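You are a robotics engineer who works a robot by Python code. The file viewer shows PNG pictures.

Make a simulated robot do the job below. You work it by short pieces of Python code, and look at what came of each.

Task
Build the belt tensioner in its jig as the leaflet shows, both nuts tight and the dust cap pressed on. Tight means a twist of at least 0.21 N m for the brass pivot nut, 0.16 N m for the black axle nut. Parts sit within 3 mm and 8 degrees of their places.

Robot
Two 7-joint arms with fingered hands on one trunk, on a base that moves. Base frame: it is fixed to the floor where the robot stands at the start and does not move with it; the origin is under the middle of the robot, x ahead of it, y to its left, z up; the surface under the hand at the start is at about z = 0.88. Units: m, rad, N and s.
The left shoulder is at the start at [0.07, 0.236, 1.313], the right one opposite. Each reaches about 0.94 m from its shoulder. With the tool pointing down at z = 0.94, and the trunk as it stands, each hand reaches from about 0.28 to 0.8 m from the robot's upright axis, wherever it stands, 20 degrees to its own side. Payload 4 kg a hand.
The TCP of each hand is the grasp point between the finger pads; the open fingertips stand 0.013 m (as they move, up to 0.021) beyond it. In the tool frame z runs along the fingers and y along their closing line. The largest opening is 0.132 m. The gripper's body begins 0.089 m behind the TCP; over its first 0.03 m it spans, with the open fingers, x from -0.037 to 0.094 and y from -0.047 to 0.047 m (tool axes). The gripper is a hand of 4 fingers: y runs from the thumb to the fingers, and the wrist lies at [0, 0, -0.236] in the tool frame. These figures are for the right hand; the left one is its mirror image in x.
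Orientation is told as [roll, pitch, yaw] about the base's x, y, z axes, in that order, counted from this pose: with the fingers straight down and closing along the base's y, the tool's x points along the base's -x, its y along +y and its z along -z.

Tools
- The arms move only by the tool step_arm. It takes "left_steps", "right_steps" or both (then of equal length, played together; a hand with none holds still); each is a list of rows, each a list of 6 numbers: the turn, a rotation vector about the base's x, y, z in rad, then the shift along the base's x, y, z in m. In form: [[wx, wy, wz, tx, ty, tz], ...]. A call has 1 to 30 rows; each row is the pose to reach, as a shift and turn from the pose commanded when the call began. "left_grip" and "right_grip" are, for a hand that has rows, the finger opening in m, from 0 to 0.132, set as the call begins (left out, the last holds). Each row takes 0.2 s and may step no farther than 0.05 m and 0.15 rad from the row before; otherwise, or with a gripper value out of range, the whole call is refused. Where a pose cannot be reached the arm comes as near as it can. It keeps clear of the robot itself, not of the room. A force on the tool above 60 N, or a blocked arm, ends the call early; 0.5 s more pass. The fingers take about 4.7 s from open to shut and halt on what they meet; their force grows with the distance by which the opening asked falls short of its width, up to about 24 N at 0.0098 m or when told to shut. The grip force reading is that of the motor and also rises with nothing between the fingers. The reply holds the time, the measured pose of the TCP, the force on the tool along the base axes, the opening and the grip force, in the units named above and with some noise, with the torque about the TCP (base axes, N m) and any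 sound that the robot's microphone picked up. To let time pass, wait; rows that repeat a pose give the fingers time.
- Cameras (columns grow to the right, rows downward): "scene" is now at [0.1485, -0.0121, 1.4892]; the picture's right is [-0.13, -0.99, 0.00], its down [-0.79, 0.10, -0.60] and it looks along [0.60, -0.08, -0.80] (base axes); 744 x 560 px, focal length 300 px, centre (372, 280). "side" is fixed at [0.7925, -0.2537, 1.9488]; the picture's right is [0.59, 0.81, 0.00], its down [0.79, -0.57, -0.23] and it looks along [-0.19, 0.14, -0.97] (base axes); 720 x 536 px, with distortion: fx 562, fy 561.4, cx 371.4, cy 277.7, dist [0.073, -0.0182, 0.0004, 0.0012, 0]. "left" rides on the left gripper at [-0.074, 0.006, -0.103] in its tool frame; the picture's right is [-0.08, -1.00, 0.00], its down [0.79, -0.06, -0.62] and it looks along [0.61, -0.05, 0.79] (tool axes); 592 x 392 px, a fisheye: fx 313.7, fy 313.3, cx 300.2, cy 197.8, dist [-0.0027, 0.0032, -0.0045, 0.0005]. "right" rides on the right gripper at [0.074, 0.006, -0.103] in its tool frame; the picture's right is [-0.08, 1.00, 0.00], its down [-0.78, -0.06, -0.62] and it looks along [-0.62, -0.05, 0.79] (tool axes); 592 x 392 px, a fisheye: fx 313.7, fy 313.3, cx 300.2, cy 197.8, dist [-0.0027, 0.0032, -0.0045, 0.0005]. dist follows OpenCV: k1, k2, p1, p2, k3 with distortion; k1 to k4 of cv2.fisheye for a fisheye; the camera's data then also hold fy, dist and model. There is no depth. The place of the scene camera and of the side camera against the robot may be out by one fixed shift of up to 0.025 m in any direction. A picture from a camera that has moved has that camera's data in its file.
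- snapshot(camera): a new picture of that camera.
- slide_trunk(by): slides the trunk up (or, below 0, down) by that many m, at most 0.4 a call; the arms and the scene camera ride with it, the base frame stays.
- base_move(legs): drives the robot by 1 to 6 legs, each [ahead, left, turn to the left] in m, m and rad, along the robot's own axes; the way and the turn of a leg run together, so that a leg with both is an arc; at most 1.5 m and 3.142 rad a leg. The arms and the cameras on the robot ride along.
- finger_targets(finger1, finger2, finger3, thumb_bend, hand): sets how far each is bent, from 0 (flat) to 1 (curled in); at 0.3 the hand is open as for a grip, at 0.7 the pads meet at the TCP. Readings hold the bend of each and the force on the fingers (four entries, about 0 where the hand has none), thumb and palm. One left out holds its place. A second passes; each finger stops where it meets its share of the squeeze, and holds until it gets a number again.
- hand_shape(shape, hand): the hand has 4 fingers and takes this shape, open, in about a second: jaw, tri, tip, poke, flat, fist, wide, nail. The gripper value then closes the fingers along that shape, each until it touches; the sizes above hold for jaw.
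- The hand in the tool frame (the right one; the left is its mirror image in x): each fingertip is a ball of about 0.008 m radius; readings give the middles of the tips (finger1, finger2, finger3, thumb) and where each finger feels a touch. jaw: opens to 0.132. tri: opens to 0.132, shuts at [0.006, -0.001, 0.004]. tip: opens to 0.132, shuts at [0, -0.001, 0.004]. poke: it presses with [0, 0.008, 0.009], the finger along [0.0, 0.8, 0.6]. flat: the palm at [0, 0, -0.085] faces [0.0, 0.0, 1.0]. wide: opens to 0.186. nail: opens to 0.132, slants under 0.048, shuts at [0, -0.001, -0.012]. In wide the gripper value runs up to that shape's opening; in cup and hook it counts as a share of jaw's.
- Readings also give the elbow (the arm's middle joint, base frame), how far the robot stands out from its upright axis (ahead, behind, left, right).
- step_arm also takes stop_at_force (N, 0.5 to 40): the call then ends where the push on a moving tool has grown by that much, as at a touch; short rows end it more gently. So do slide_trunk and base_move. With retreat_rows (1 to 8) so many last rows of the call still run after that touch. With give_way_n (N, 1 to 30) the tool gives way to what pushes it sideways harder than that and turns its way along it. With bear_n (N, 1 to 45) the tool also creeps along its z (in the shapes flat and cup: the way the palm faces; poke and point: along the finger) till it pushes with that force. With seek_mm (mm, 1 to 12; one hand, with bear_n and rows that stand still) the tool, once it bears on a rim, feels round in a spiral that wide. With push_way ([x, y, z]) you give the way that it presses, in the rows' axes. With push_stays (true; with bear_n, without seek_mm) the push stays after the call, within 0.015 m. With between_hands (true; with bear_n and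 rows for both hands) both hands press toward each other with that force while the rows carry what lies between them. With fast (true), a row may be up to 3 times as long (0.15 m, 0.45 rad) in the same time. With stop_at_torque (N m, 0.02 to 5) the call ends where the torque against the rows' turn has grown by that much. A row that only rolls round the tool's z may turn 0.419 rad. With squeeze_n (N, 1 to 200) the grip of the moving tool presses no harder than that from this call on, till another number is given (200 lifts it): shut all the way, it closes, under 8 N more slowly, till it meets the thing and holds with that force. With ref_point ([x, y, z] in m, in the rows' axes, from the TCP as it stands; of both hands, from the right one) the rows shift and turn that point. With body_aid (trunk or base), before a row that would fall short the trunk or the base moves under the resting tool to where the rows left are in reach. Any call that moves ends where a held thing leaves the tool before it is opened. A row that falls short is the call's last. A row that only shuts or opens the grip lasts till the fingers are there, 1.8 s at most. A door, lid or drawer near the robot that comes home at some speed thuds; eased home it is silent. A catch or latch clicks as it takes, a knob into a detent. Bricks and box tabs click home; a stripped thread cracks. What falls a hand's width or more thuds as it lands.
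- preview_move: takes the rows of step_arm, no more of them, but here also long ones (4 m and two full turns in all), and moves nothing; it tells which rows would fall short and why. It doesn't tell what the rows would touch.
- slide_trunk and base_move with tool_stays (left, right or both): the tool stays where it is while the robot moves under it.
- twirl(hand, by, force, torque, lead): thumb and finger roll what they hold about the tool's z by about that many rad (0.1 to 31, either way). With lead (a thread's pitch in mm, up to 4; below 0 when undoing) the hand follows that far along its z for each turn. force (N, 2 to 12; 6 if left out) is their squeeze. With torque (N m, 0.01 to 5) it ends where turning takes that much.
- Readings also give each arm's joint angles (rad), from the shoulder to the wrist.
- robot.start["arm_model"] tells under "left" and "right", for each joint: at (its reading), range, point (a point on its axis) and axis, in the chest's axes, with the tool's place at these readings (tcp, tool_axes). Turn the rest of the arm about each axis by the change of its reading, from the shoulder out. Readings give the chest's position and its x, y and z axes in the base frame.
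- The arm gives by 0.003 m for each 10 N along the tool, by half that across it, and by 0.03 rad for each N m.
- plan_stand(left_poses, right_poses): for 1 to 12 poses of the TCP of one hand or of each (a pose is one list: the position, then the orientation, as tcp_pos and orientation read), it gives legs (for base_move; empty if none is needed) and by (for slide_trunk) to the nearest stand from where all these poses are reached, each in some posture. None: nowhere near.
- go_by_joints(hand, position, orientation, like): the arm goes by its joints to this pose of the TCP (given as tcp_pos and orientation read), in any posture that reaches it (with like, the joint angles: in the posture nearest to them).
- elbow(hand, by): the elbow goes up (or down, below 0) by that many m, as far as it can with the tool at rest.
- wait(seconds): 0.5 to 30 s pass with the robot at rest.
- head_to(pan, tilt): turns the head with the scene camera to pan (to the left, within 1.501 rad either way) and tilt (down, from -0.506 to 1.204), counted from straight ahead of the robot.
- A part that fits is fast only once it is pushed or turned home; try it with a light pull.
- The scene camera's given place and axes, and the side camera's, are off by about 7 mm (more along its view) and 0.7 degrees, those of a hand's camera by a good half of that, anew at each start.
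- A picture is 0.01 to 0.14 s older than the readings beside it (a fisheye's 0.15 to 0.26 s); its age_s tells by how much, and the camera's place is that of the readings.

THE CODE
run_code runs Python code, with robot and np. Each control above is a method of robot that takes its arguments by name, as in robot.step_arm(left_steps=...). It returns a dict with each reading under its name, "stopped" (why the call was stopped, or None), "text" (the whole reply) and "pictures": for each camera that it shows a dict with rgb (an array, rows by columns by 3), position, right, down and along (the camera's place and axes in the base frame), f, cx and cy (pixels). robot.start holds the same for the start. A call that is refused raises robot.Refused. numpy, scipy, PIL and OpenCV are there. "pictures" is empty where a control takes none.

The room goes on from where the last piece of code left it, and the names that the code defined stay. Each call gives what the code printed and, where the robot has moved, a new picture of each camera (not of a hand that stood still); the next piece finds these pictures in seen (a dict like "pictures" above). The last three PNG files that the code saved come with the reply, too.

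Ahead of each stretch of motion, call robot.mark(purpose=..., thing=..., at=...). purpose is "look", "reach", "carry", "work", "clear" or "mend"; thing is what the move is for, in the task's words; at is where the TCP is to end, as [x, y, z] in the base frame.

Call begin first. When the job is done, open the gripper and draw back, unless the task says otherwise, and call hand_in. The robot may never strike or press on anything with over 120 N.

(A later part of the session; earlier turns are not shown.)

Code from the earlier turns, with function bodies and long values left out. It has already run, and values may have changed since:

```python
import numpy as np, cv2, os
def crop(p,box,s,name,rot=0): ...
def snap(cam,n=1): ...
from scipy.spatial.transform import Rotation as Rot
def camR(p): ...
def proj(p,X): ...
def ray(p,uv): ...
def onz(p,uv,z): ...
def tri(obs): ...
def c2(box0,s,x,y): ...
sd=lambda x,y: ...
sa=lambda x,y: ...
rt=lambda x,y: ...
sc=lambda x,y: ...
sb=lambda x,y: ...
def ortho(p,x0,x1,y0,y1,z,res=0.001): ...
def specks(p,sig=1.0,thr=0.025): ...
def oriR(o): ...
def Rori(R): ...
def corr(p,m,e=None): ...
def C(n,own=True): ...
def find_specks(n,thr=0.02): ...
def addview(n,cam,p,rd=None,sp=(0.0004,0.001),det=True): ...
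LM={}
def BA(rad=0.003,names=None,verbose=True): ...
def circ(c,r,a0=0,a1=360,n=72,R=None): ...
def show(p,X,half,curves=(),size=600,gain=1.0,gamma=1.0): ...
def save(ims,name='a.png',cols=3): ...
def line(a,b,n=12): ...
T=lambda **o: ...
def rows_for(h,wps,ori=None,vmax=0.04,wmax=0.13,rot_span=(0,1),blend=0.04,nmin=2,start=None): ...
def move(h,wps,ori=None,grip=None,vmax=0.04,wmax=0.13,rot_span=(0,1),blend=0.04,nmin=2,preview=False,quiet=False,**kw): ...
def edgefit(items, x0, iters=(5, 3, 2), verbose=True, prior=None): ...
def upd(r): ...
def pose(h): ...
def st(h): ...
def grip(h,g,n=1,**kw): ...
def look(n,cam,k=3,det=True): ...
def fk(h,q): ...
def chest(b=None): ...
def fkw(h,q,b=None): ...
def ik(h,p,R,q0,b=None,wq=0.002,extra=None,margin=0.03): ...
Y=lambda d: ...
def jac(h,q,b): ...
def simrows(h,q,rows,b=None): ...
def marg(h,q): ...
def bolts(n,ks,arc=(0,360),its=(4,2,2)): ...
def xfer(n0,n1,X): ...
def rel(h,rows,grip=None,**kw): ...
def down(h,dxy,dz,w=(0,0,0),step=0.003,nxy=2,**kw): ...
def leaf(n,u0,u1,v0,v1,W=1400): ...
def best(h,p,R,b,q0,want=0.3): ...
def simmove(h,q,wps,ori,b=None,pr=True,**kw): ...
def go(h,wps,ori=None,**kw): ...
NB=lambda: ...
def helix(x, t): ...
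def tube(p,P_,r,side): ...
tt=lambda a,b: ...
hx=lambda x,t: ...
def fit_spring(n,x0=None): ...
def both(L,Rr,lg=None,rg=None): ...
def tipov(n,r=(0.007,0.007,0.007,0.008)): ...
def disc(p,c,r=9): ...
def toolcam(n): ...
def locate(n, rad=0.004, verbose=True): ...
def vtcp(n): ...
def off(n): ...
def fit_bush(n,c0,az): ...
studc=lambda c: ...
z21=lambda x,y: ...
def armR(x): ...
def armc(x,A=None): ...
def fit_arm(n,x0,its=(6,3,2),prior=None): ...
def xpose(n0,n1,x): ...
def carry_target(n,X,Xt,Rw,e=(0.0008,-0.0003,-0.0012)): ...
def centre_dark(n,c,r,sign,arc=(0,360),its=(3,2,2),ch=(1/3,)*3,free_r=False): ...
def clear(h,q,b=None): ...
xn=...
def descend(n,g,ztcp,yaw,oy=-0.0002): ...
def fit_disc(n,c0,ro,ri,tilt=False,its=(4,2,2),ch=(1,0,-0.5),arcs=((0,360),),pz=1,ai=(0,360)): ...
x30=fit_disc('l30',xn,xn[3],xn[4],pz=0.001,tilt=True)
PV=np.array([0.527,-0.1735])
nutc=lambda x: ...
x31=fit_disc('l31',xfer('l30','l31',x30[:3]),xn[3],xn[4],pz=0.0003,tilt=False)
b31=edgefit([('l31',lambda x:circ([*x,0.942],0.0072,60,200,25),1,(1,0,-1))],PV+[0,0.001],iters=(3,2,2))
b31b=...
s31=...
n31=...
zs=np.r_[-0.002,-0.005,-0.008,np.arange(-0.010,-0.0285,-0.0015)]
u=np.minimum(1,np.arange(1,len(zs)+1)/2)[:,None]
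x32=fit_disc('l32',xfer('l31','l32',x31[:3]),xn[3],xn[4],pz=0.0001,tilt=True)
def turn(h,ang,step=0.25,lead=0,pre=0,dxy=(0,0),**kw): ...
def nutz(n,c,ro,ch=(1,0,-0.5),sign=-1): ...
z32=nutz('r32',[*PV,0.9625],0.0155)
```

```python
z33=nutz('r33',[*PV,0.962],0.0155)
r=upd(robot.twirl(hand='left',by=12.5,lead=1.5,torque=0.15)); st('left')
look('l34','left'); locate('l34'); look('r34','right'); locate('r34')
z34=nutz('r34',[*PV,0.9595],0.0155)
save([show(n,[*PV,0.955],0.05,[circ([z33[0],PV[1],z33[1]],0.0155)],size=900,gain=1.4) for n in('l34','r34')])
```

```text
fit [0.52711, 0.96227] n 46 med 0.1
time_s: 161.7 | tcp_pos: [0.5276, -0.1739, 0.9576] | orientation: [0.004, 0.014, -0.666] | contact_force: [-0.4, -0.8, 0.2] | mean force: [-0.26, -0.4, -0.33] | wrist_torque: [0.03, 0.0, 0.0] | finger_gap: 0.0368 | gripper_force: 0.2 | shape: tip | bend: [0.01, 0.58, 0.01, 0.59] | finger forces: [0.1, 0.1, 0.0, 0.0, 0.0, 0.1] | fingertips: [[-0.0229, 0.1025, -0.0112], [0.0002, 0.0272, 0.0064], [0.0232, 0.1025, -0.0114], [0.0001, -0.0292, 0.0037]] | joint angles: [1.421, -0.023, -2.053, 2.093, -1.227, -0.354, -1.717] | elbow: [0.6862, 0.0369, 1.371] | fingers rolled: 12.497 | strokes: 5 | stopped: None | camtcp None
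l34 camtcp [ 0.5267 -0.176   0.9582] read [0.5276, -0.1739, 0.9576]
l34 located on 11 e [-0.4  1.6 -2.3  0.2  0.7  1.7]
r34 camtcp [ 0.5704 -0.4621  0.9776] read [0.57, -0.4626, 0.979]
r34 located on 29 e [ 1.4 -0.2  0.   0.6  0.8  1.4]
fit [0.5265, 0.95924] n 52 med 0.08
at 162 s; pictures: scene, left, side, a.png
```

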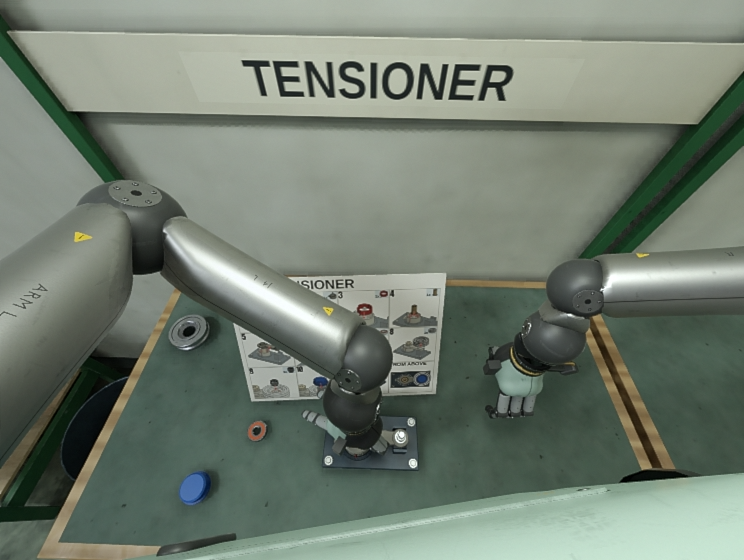

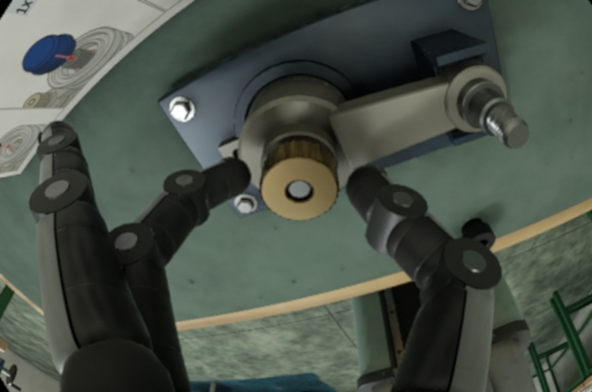

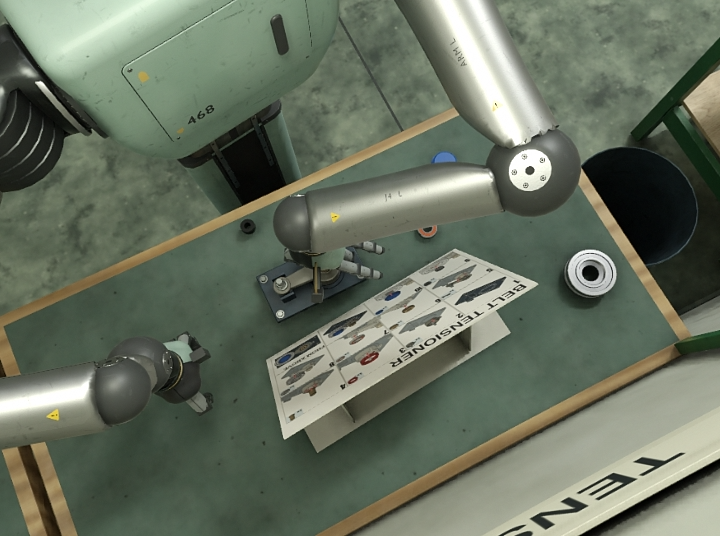

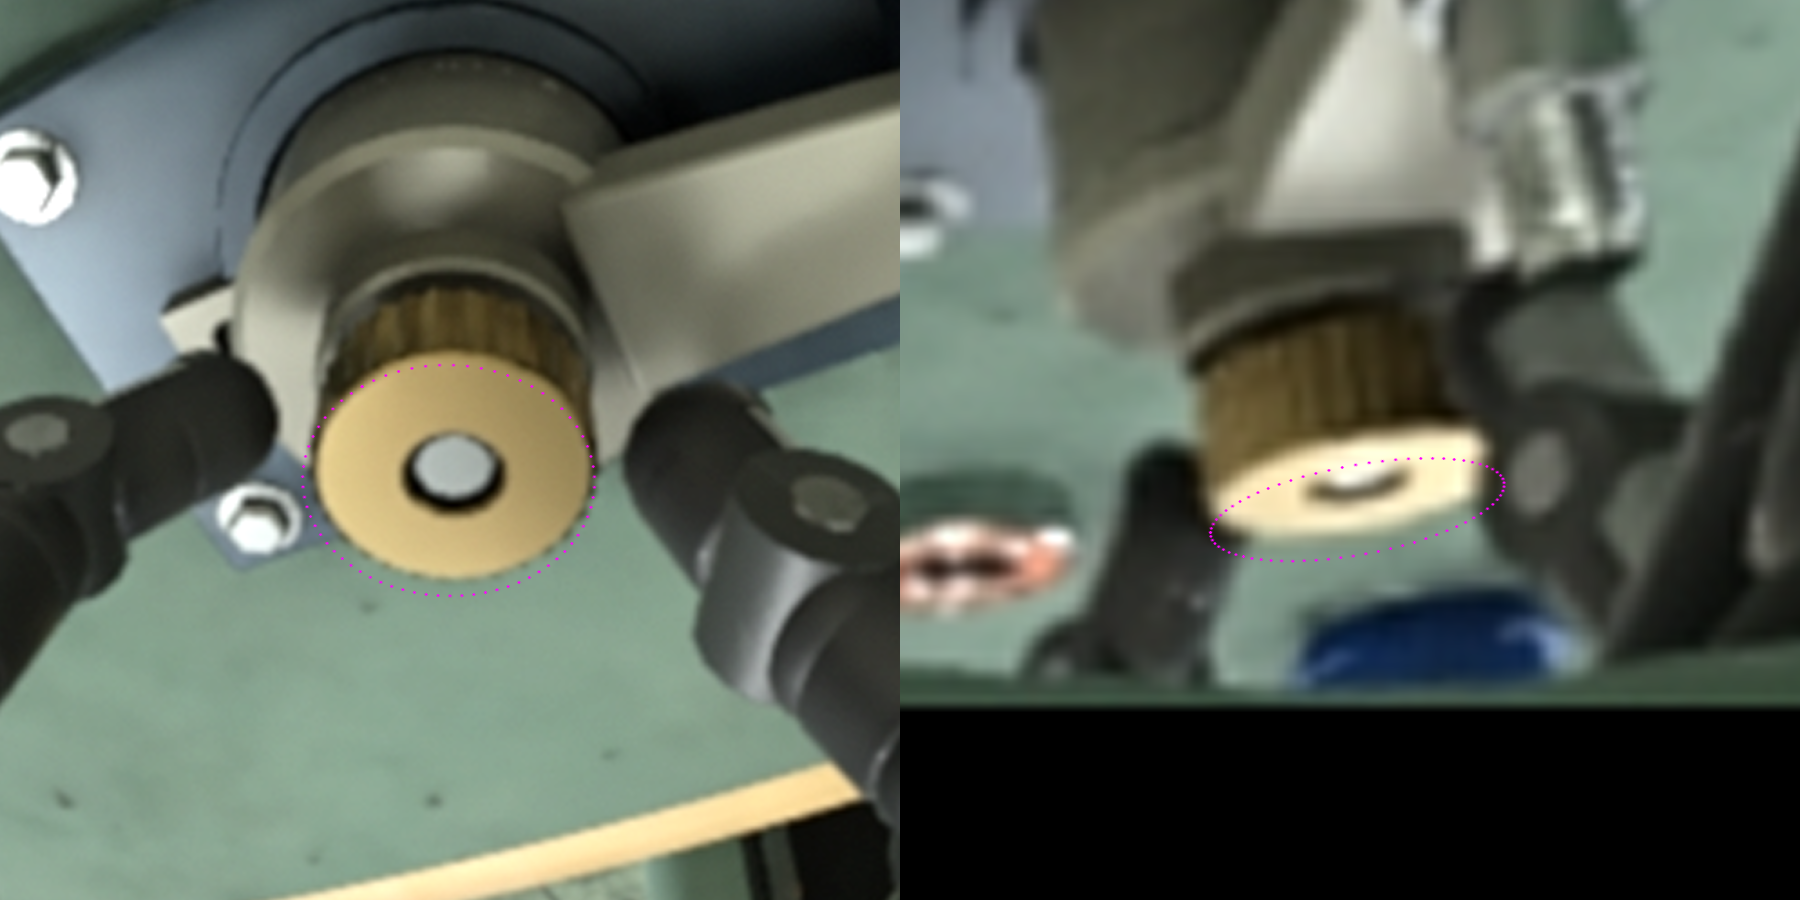

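```python
r=upd(robot.twirl(hand='left',by=17.5,lead=1.2,torque=0.15)); st('left')
look('l35','left'); locate('l35'); look('r35','right'); locate('r35')
z35=nutz('r35',[*PV,0.9555],0.0155)
save([show(n,[*PV,0.955],0.05,[circ([z35[0],PV[1],z35[1]],0.0155)],size=900,gain=1.4) for n in('l35','r35')])
```

```text
time_s: 203.4 | tcp_pos: [0.5257, -0.1743, 0.9536] | orientation: [0.01, 0.021, -0.922] | contact_force: [0.7, -0.6, -0.1] | mean force: [-0.18, -0.14, -0.58] | wrist_torque: [0.01, 0.03, 0.01] | finger_gap: 0.0341 | gripper_force: 0.0 | shape: tip | bend: [0.03, 0.59, 0.06, 0.6] | finger forces: [0.1, 0.1, 0.0, 0.1, 0.0, 0.0] | fingertips: [[-0.0231, 0.1006, -0.0105], [0.0, 0.0256, 0.0058], [0.0239, 0.0971, -0.007], [0.0004, -0.0284, 0.0035]] | joint angles: [1.358, -0.01, -2.012, 2.07, -1.302, -0.382, -1.983] | elbow: [0.6761, 0.0392, 1.3495] | fingers rolled: 10.594 | strokes: 5 | stopped: the twist at the wrist rose to the torque asked for | stopped: the twist at the wrist rose to the torque asked for | camtcp None
l35 camtcp [ 0.5262 -0.1742  0.9534] read [0.5257, -0.1743, 0.9536]
l35 located on 6 e [-0.8  0.2 -1.6 -0.3  0.1 -0.2]
r35 camtcp [ 0.5704 -0.4621  0.9776] read [0.5699, -0.4626, 0.979]
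r35 located on 30 e [ 1.2 -0.2  0.   1.1  0.7  0.5]
fit [0.52626, 0.95696] n 60 med 0.1
at 203 s; pictures: scene, left, side, a.png
```

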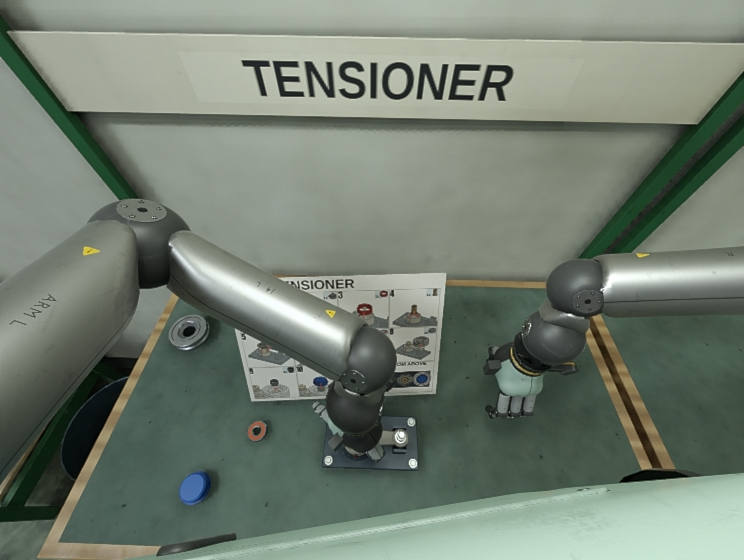

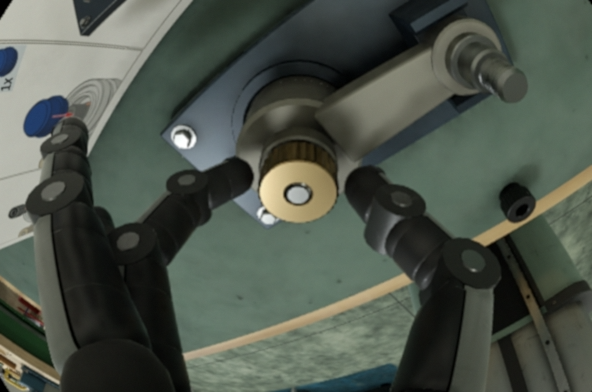

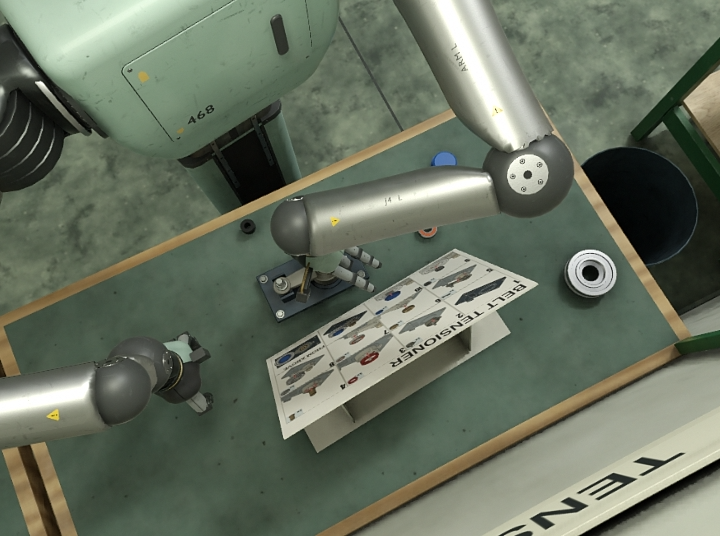

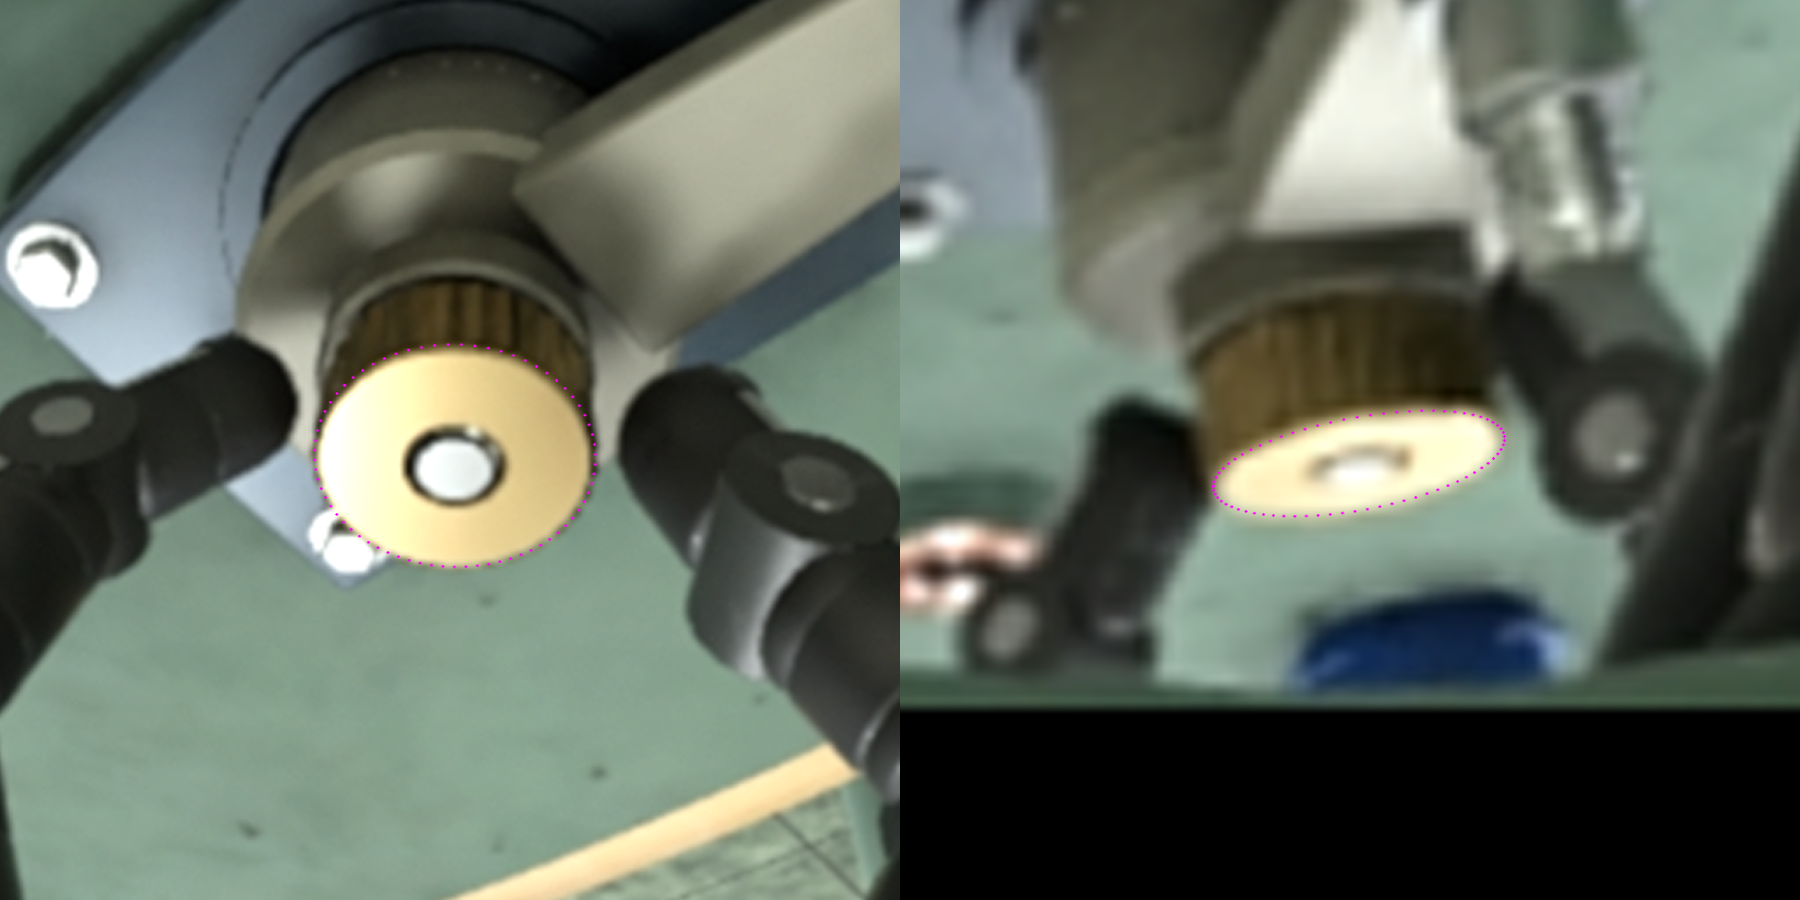

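```python
bolts('l35',['bFL']); locate('l35')
x35=fit_disc('l35',[z35[0],PV[1],z35[1]],xn[3],xn[4],pz=0.00002); p,R=vtcp('l35'); print(R.T@(x35[:3]-p),p)
d=np.array([x35[0],x35[1],0.9558])-p; w=Rot.from_matrix(Y(10)@R.T).as_rotvec(); print(d,w)
ur=np.array([0,0.1,0.23,0.36,0.49,0.62,0.75,0.88,1.0]); ut=np.minimum(1,np.arange(1,10)/2)
r=rel('left',np.c_[ur[:,None]*w,ut[:,None]*d],grip=0.04)
r=grip('left',0.0,squeeze_n=20)
look('l36','left'); bolts('l36',['bFL'],its=(6,3,2)); locate('l36')
x36=fit_disc('l36',[z35[0],PV[1],z35[1]],xn[3],xn[4],pz=0.00002); p,R=vtcp('l36'); print(R.T@(x36[:3]-p),p)
r=turn('left',-0.6,step=0.025,stop_at_torque=0.25)
look('l37','left'); look('r37','right'); locate('r37')
z37=nutz('r37',[*PV,0.957],0.0155)
save([show(n,(300,160),110,size=900,gain=1.4) for n in('l36','l37')])
```

```text
l35 bFL [0.  0.1]
l35 located on 7 e [-0.8  0.1 -1.6 -0.2  0.2 -0.4]
fit [0.52626, -0.17315, 0.95694, -1e-05, -1e-05] n 95 med 0.59
[ 0.0004  0.0013 -0.0051] [ 0.5254 -0.1741  0.9518]
[0.0008 0.0009 0.004 ] [-0.0176 -0.0168  1.0969]
time_s: 205.7 | tcp_pos: [0.5267, -0.1723, 0.9563] | orientation: [0.005, 0.0, 0.178] | contact_force: [0.0, 0.1, 0.2] | wrist_torque: [0.01, 0.0, 0.03] | finger_gap: 0.0373 | gripper_force: 0.0 | shape: tip | bend: [0.01, 0.58, 0.05, 0.59] | finger forces: [0.1, 0.0, 0.0, 0.0, 0.0, 0.1] | fingertips: [[-0.0233, 0.1014, -0.0117], [0.0007, 0.0286, 0.006], [0.0232, 0.0977, -0.0089], [-0.0001, -0.0296, 0.0039]] | joint angles: [1.421, -0.021, -2.058, 2.101, -1.223, -0.37, -0.871] | elbow: [0.6852, 0.0371, 1.3665] | left joints allow a turn about the tool's z of: [2.269, -3.84] | stopped: None | camtcp None
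time_s: 207.0 | tcp_pos: [0.527, -0.1741, 0.9564] | orientation: [0.003, 0.0, 0.176] | contact_force: [2.6, -0.8, 0.5] | mean force: [0.17, -0.07, 0.13] | wrist_torque: [0.07, 0.01, 0.01] | finger_gap: 0.0253 | gripper_force: 20.5 | shape: tip | bend: [0.09, 0.62, 0.11, 0.62] | finger forces: [0.0, 17.9, 0.1, 0.1, 18.7, 0.0] | fingertips: [[-0.0234, 0.0941, -0.0046], [0.0, 0.0207, 0.0056], [0.0234, 0.0927, -0.0038], [0.0003, -0.0218, 0.0025]] | touch: [-, [0.0012, 0.0166, 0.0046], -, [0.0015, -0.017, 0.0025]] | joint angles: [1.421, -0.021, -2.058, 2.101, -1.223, -0.372, -0.871] | elbow: [0.6852, 0.0371, 1.3665] | left joints allow a turn about the tool's z of: [2.269, -3.84] | stopped: None | camtcp None
l36 camtcp [ 0.5276 -0.1743  0.9564] read [0.527, -0.1741, 0.9564]
l36 bFL [-0.   0.1]
l36 located on 14 e [ 0.  -0.1 -1.   0.4 -0.7  0.5]
fit [0.52663, -0.17328, 0.95696, -0.0, 0.0] n 56 med 0.21
[ 0.0009  0.0013 -0.0016] [ 0.5277 -0.1744  0.9553]
time_s: 211.1 | tcp_pos: [0.5265, -0.1736, 0.9568] | orientation: [0.007, 0.005, -0.123] | contact_force: [0.0, -1.5, -0.7] | wrist_torque: [0.03, 0.0, 0.22] | finger_gap: 0.0253 | gripper_force: 19.8 | shape: tip | bend: [0.27, 0.62, 0.26, 0.62] | finger forces: [0.0, 18.4, 0.0, 0.0, 19.2, 0.0] | fingertips: [[-0.0236, 0.0773, 0.0031], [0.0, 0.0207, 0.0056], [0.0229, 0.0781, 0.0044], [0.0003, -0.0218, 0.0025]] | touch: [-, [-0.0007, 0.0155, 0.005], -, [0.0002, -0.0165, 0.0027]] | joint angles: [1.443, -0.035, -2.077, 2.101, -1.196, -0.354, -1.164] | elbow: [0.687, 0.0318, 1.3754] | left joints allow a turn about the tool's z of: [1.92, -4.189] | stopped in row 14 (left hand): the torque grew by the amount asked; the commanded pose is now the measured one | stopped: stopped in row 14 (left hand): the torque grew by the amount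 asked; the commanded pose is now the measured one | camtcp None
l37 camtcp [ 0.5268 -0.175   0.9572] read [0.5265, -0.1736, 0.9568]
r37 camtcp [ 0.5705 -0.4621  0.9776] read [0.57, -0.4627, 0.979]
r37 located on 29 e [ 0.9 -0.2 -0.1  0.8 -0.3  0.6]
fit [0.52885, 0.95316] n 24 med 0.26
at 211 s; pictures: scene, left, side, a.png
```

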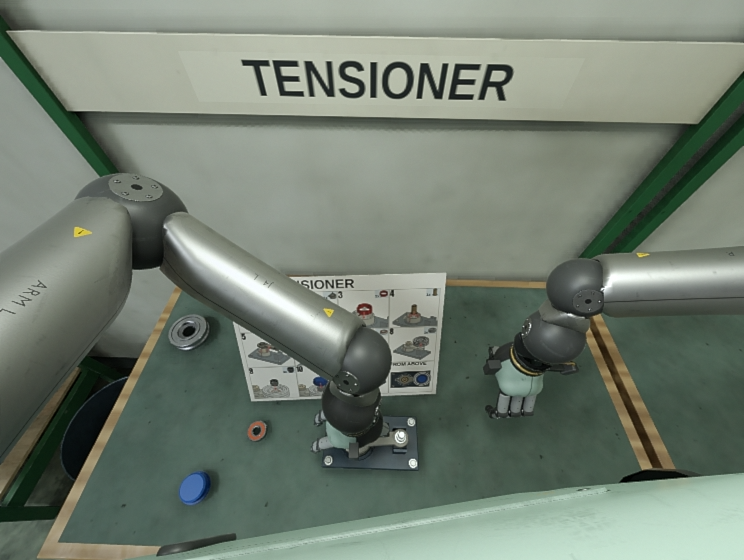

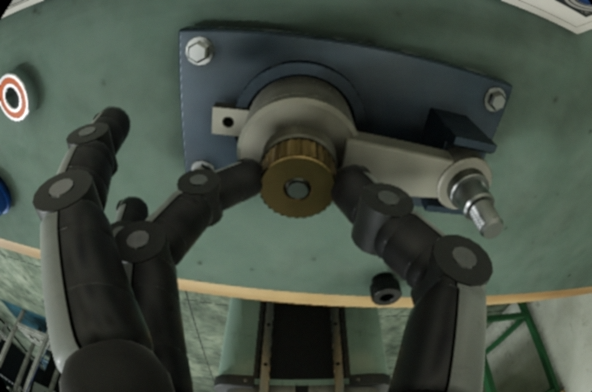

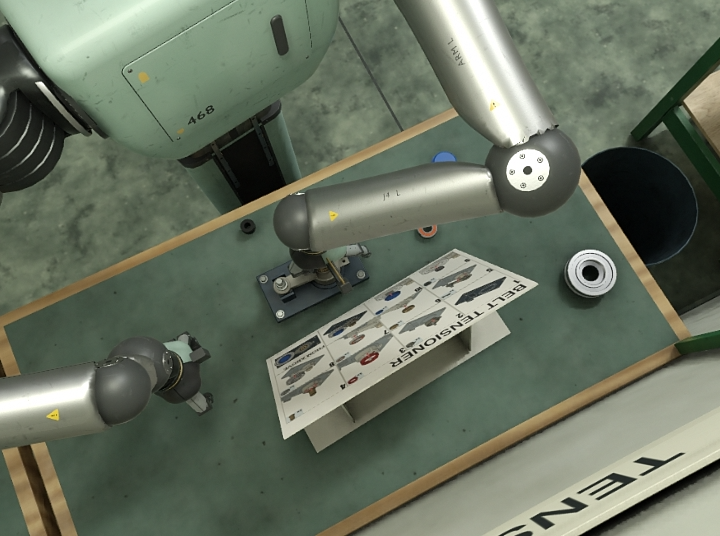

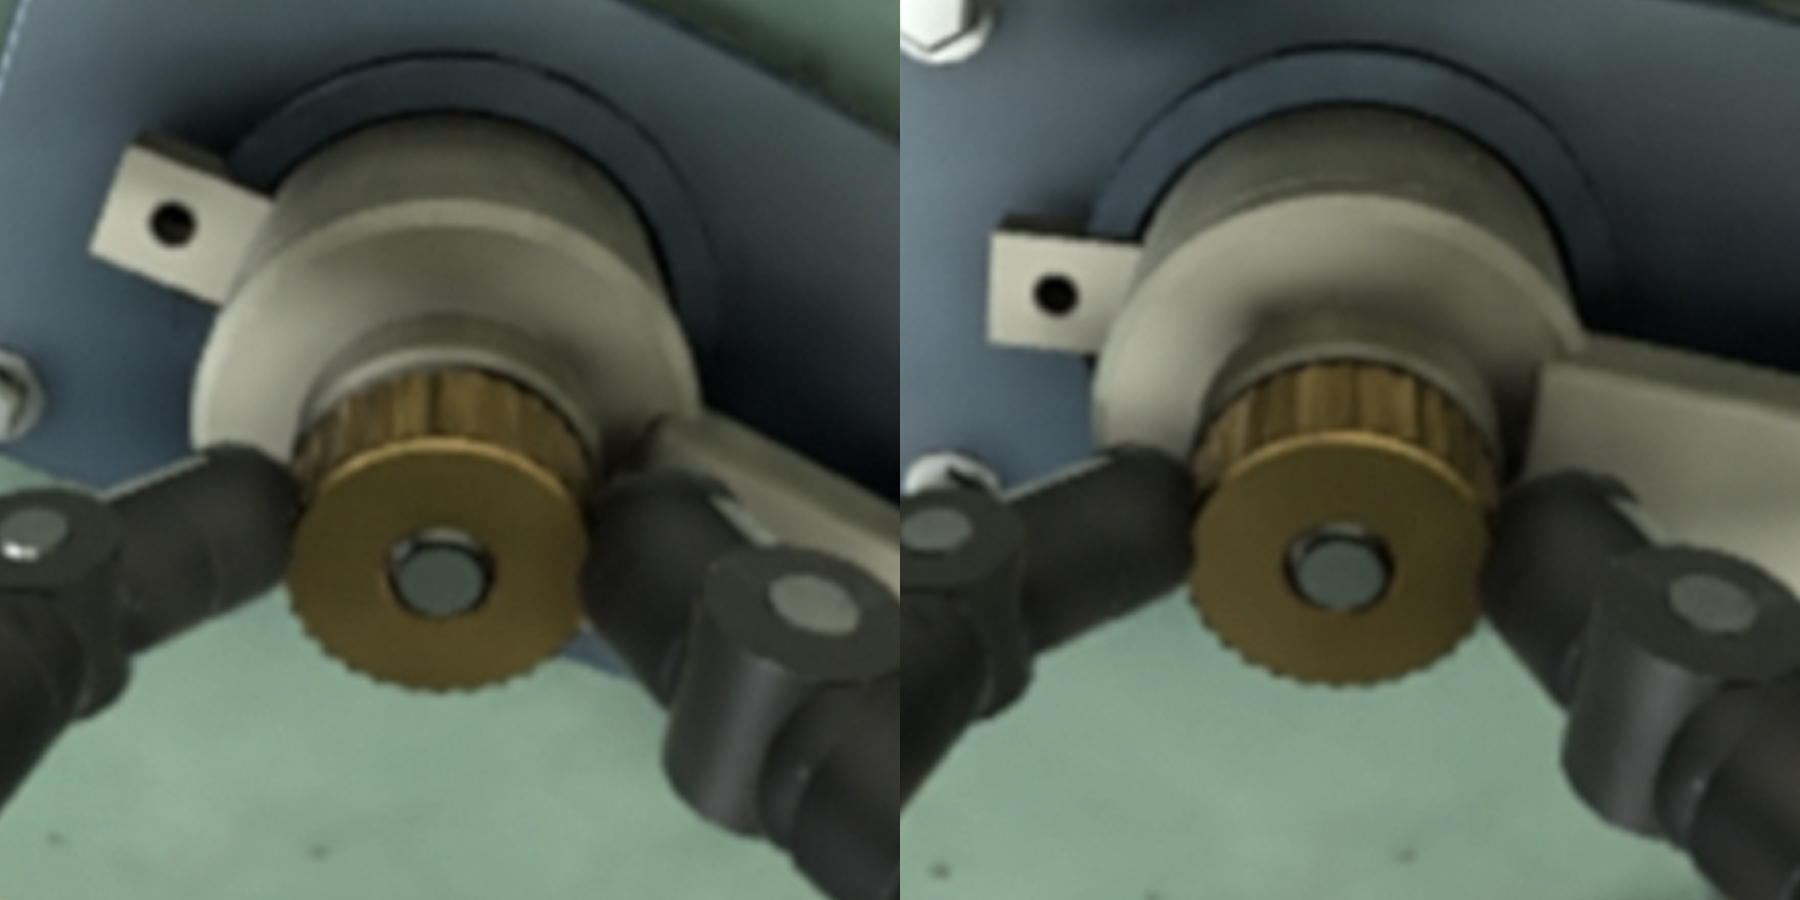

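```python
a=np.r_[np.linspace(0,-0.14,8)[1:],-0.14,-0.14]; rows=np.zeros((len(a),6)); rows[:,2]=a
r=rel('left',rows,stop_at_torque=0.14)
look('l38','left')
save([show(n,(300,160),110,size=900,gain=1.4) for n in('l37','l38')])
```

```text
time_s: 214.1 | tcp_pos: [0.5269, -0.1737, 0.9568] | orientation: [0.004, 0.004, -0.261] | contact_force: [-0.9, -0.4, 0.2] | mean force: [-0.79, -1.09, 0.14] | wrist_torque: [0.01, -0.01, 0.28] | finger_gap: 0.0252 | gripper_force: 20.2 | shape: tip | bend: [0.27, 0.62, 0.26, 0.62] | finger forces: [0.0, 18.8, 0.0, 0.0, 19.8, 0.1] | fingertips: [[-0.0236, 0.0773, 0.0031], [0.0, 0.0207, 0.0056], [0.0229, 0.0781, 0.0044], [0.0003, -0.0218, 0.0025]] | touch: [-, [-0.0003, 0.0155, 0.0047], -, [0.0, -0.0156, 0.0032]] | joint angles: [1.454, -0.04, -2.086, 2.103, -1.182, -0.351, -1.299] | elbow: [0.6863, 0.0319, 1.3773] | left joints allow a turn about the tool's z of: [1.745, -4.363] | stopped: None | camtcp None
l38 camtcp [ 0.5277 -0.1753  0.9566] read [0.5269, -0.1737, 0.9568]
at 214 s; pictures: scene, left, side, a.png
```

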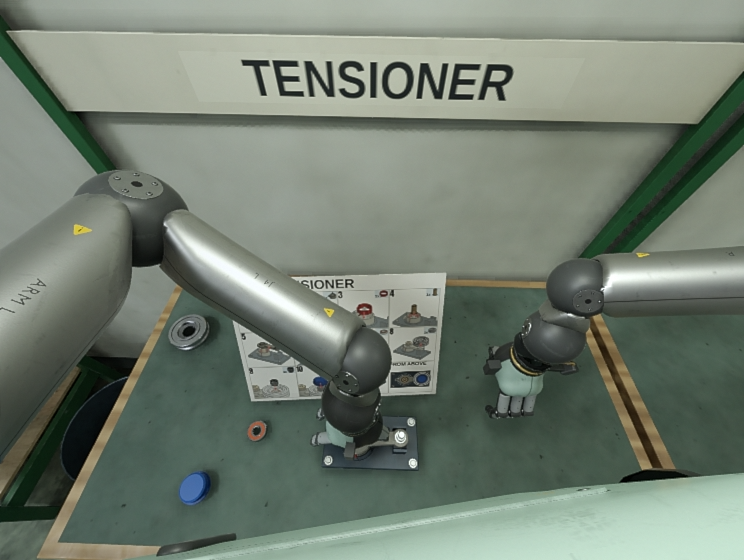

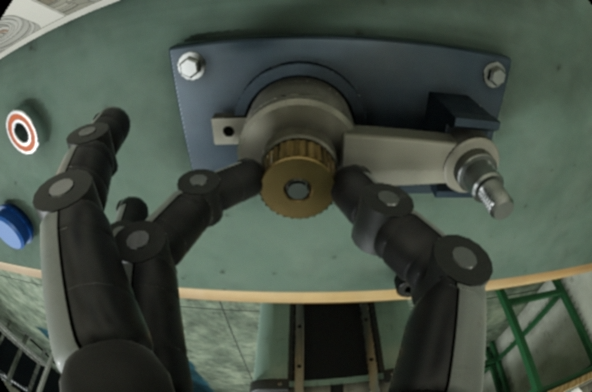

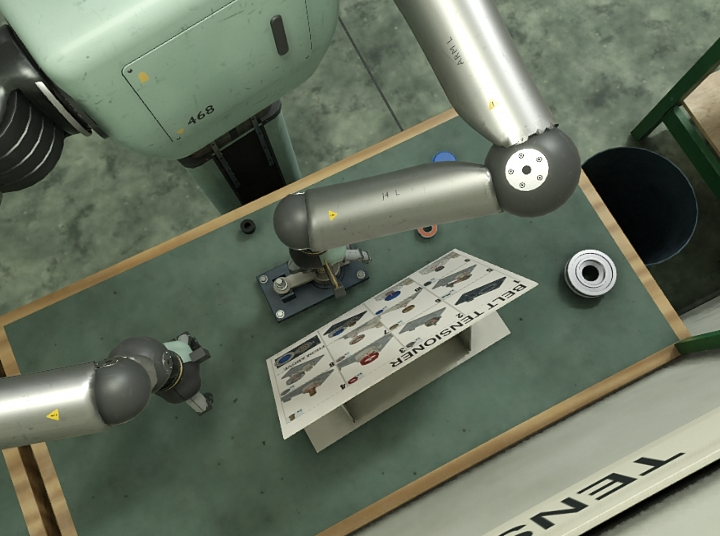

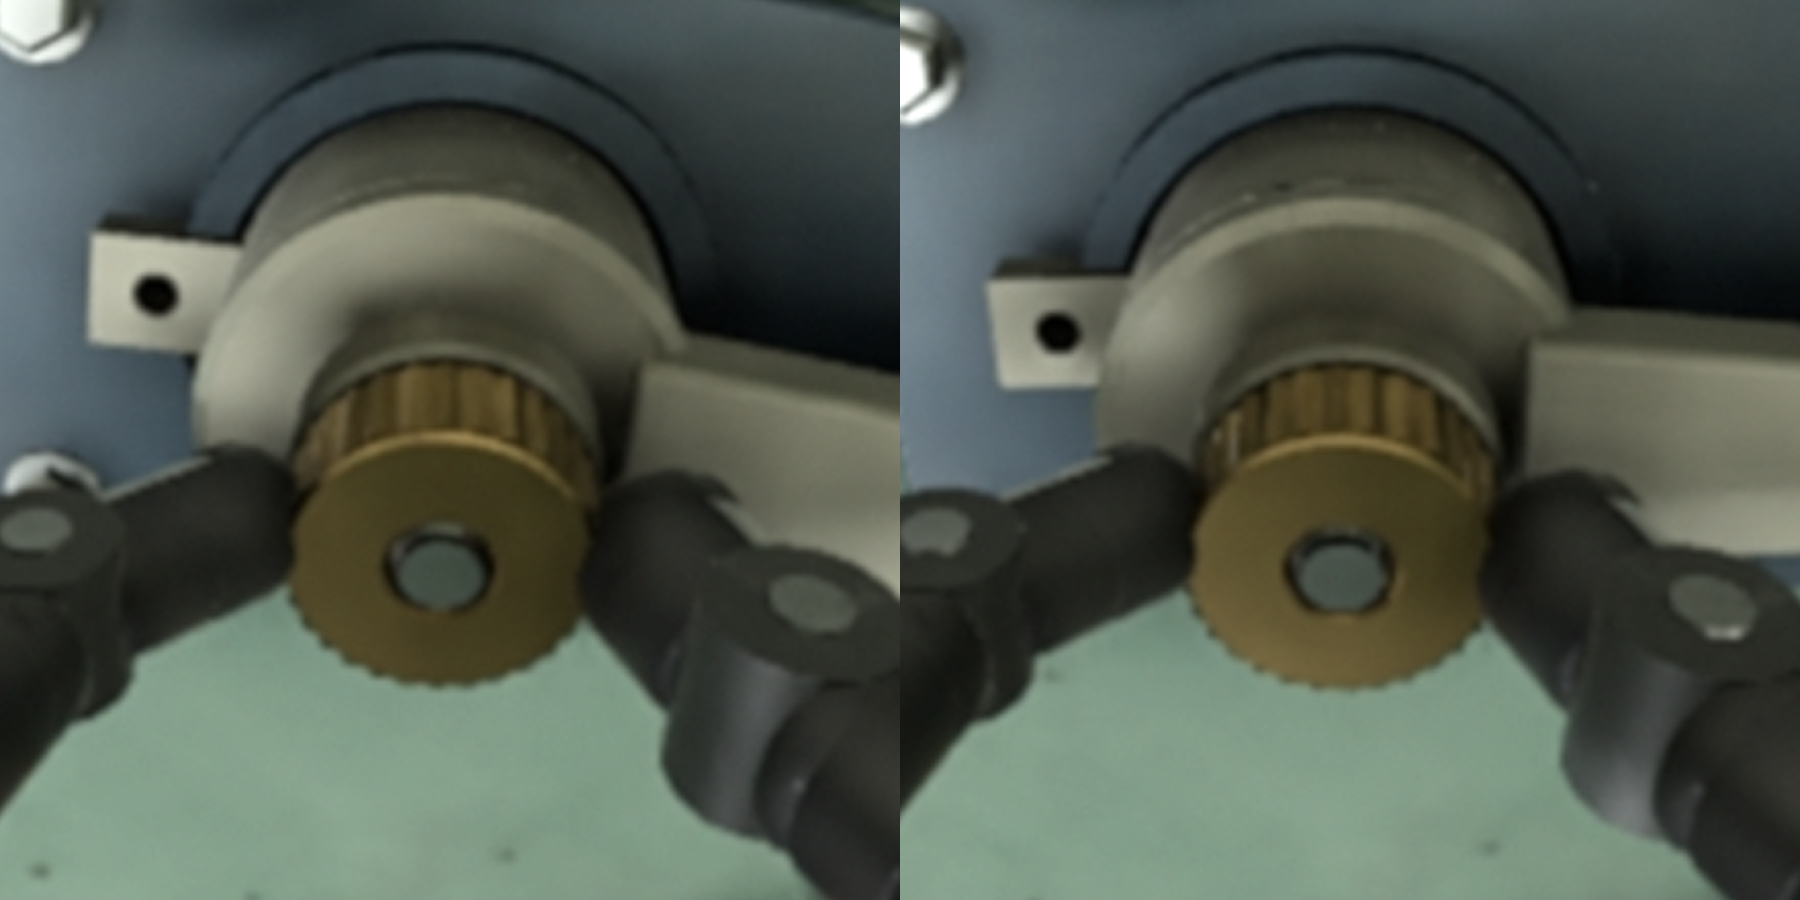

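```python
a=np.r_[np.linspace(0,-0.11,6)[1:],-0.11]; rows=np.zeros((len(a),6)); rows[:,2]=a
r=rel('left',rows,stop_at_torque=0.12)
look('l39','left'); locate('l39')
be=LM['bear']; print(be)
save([show(n,(300,160),60,size=600,gain=1.4) for n in('l37','l38','l39')]+[show(n,be,0.035,size=600) for n in('l39','l21','r28')])
```

```text
time_s: 216.2 | tcp_pos: [0.5266, -0.1737, 0.9568] | orientation: [0.006, 0.006, -0.367] | contact_force: [-0.4, -0.2, 0.7] | wrist_torque: [0.0, -0.01, 0.35] | finger_gap: 0.0253 | gripper_force: 19.7 | shape: tip | bend: [0.27, 0.62, 0.26, 0.62] | finger forces: [0.0, 19.7, 0.1, 0.0, 20.6, 0.1] | fingertips: [[-0.0236, 0.0773, 0.0031], [0.0, 0.0207, 0.0056], [0.0229, 0.0781, 0.0044], [0.0003, -0.0218, 0.0025]] | touch: [-, [-0.0003, 0.0164, 0.005], -, [0.0007, -0.0163, 0.0025]] | joint angles: [1.463, -0.047, -2.093, 2.101, -1.173, -0.344, -1.4] | elbow: [0.6846, 0.031, 1.3805] | left joints allow a turn about the tool's z of: [1.745, -4.363] | stopped: None | camtcp None
l39 camtcp [ 0.5267 -0.1738  0.9571] read [0.5266, -0.1737, 0.9568]
l39 located on 11 e [ 0.1 -1.4 -2.2  0.6  0.1  2. ]
[0.5729 0.038  0.8913]
at 216 s; pictures: scene, left, side, a.png
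```

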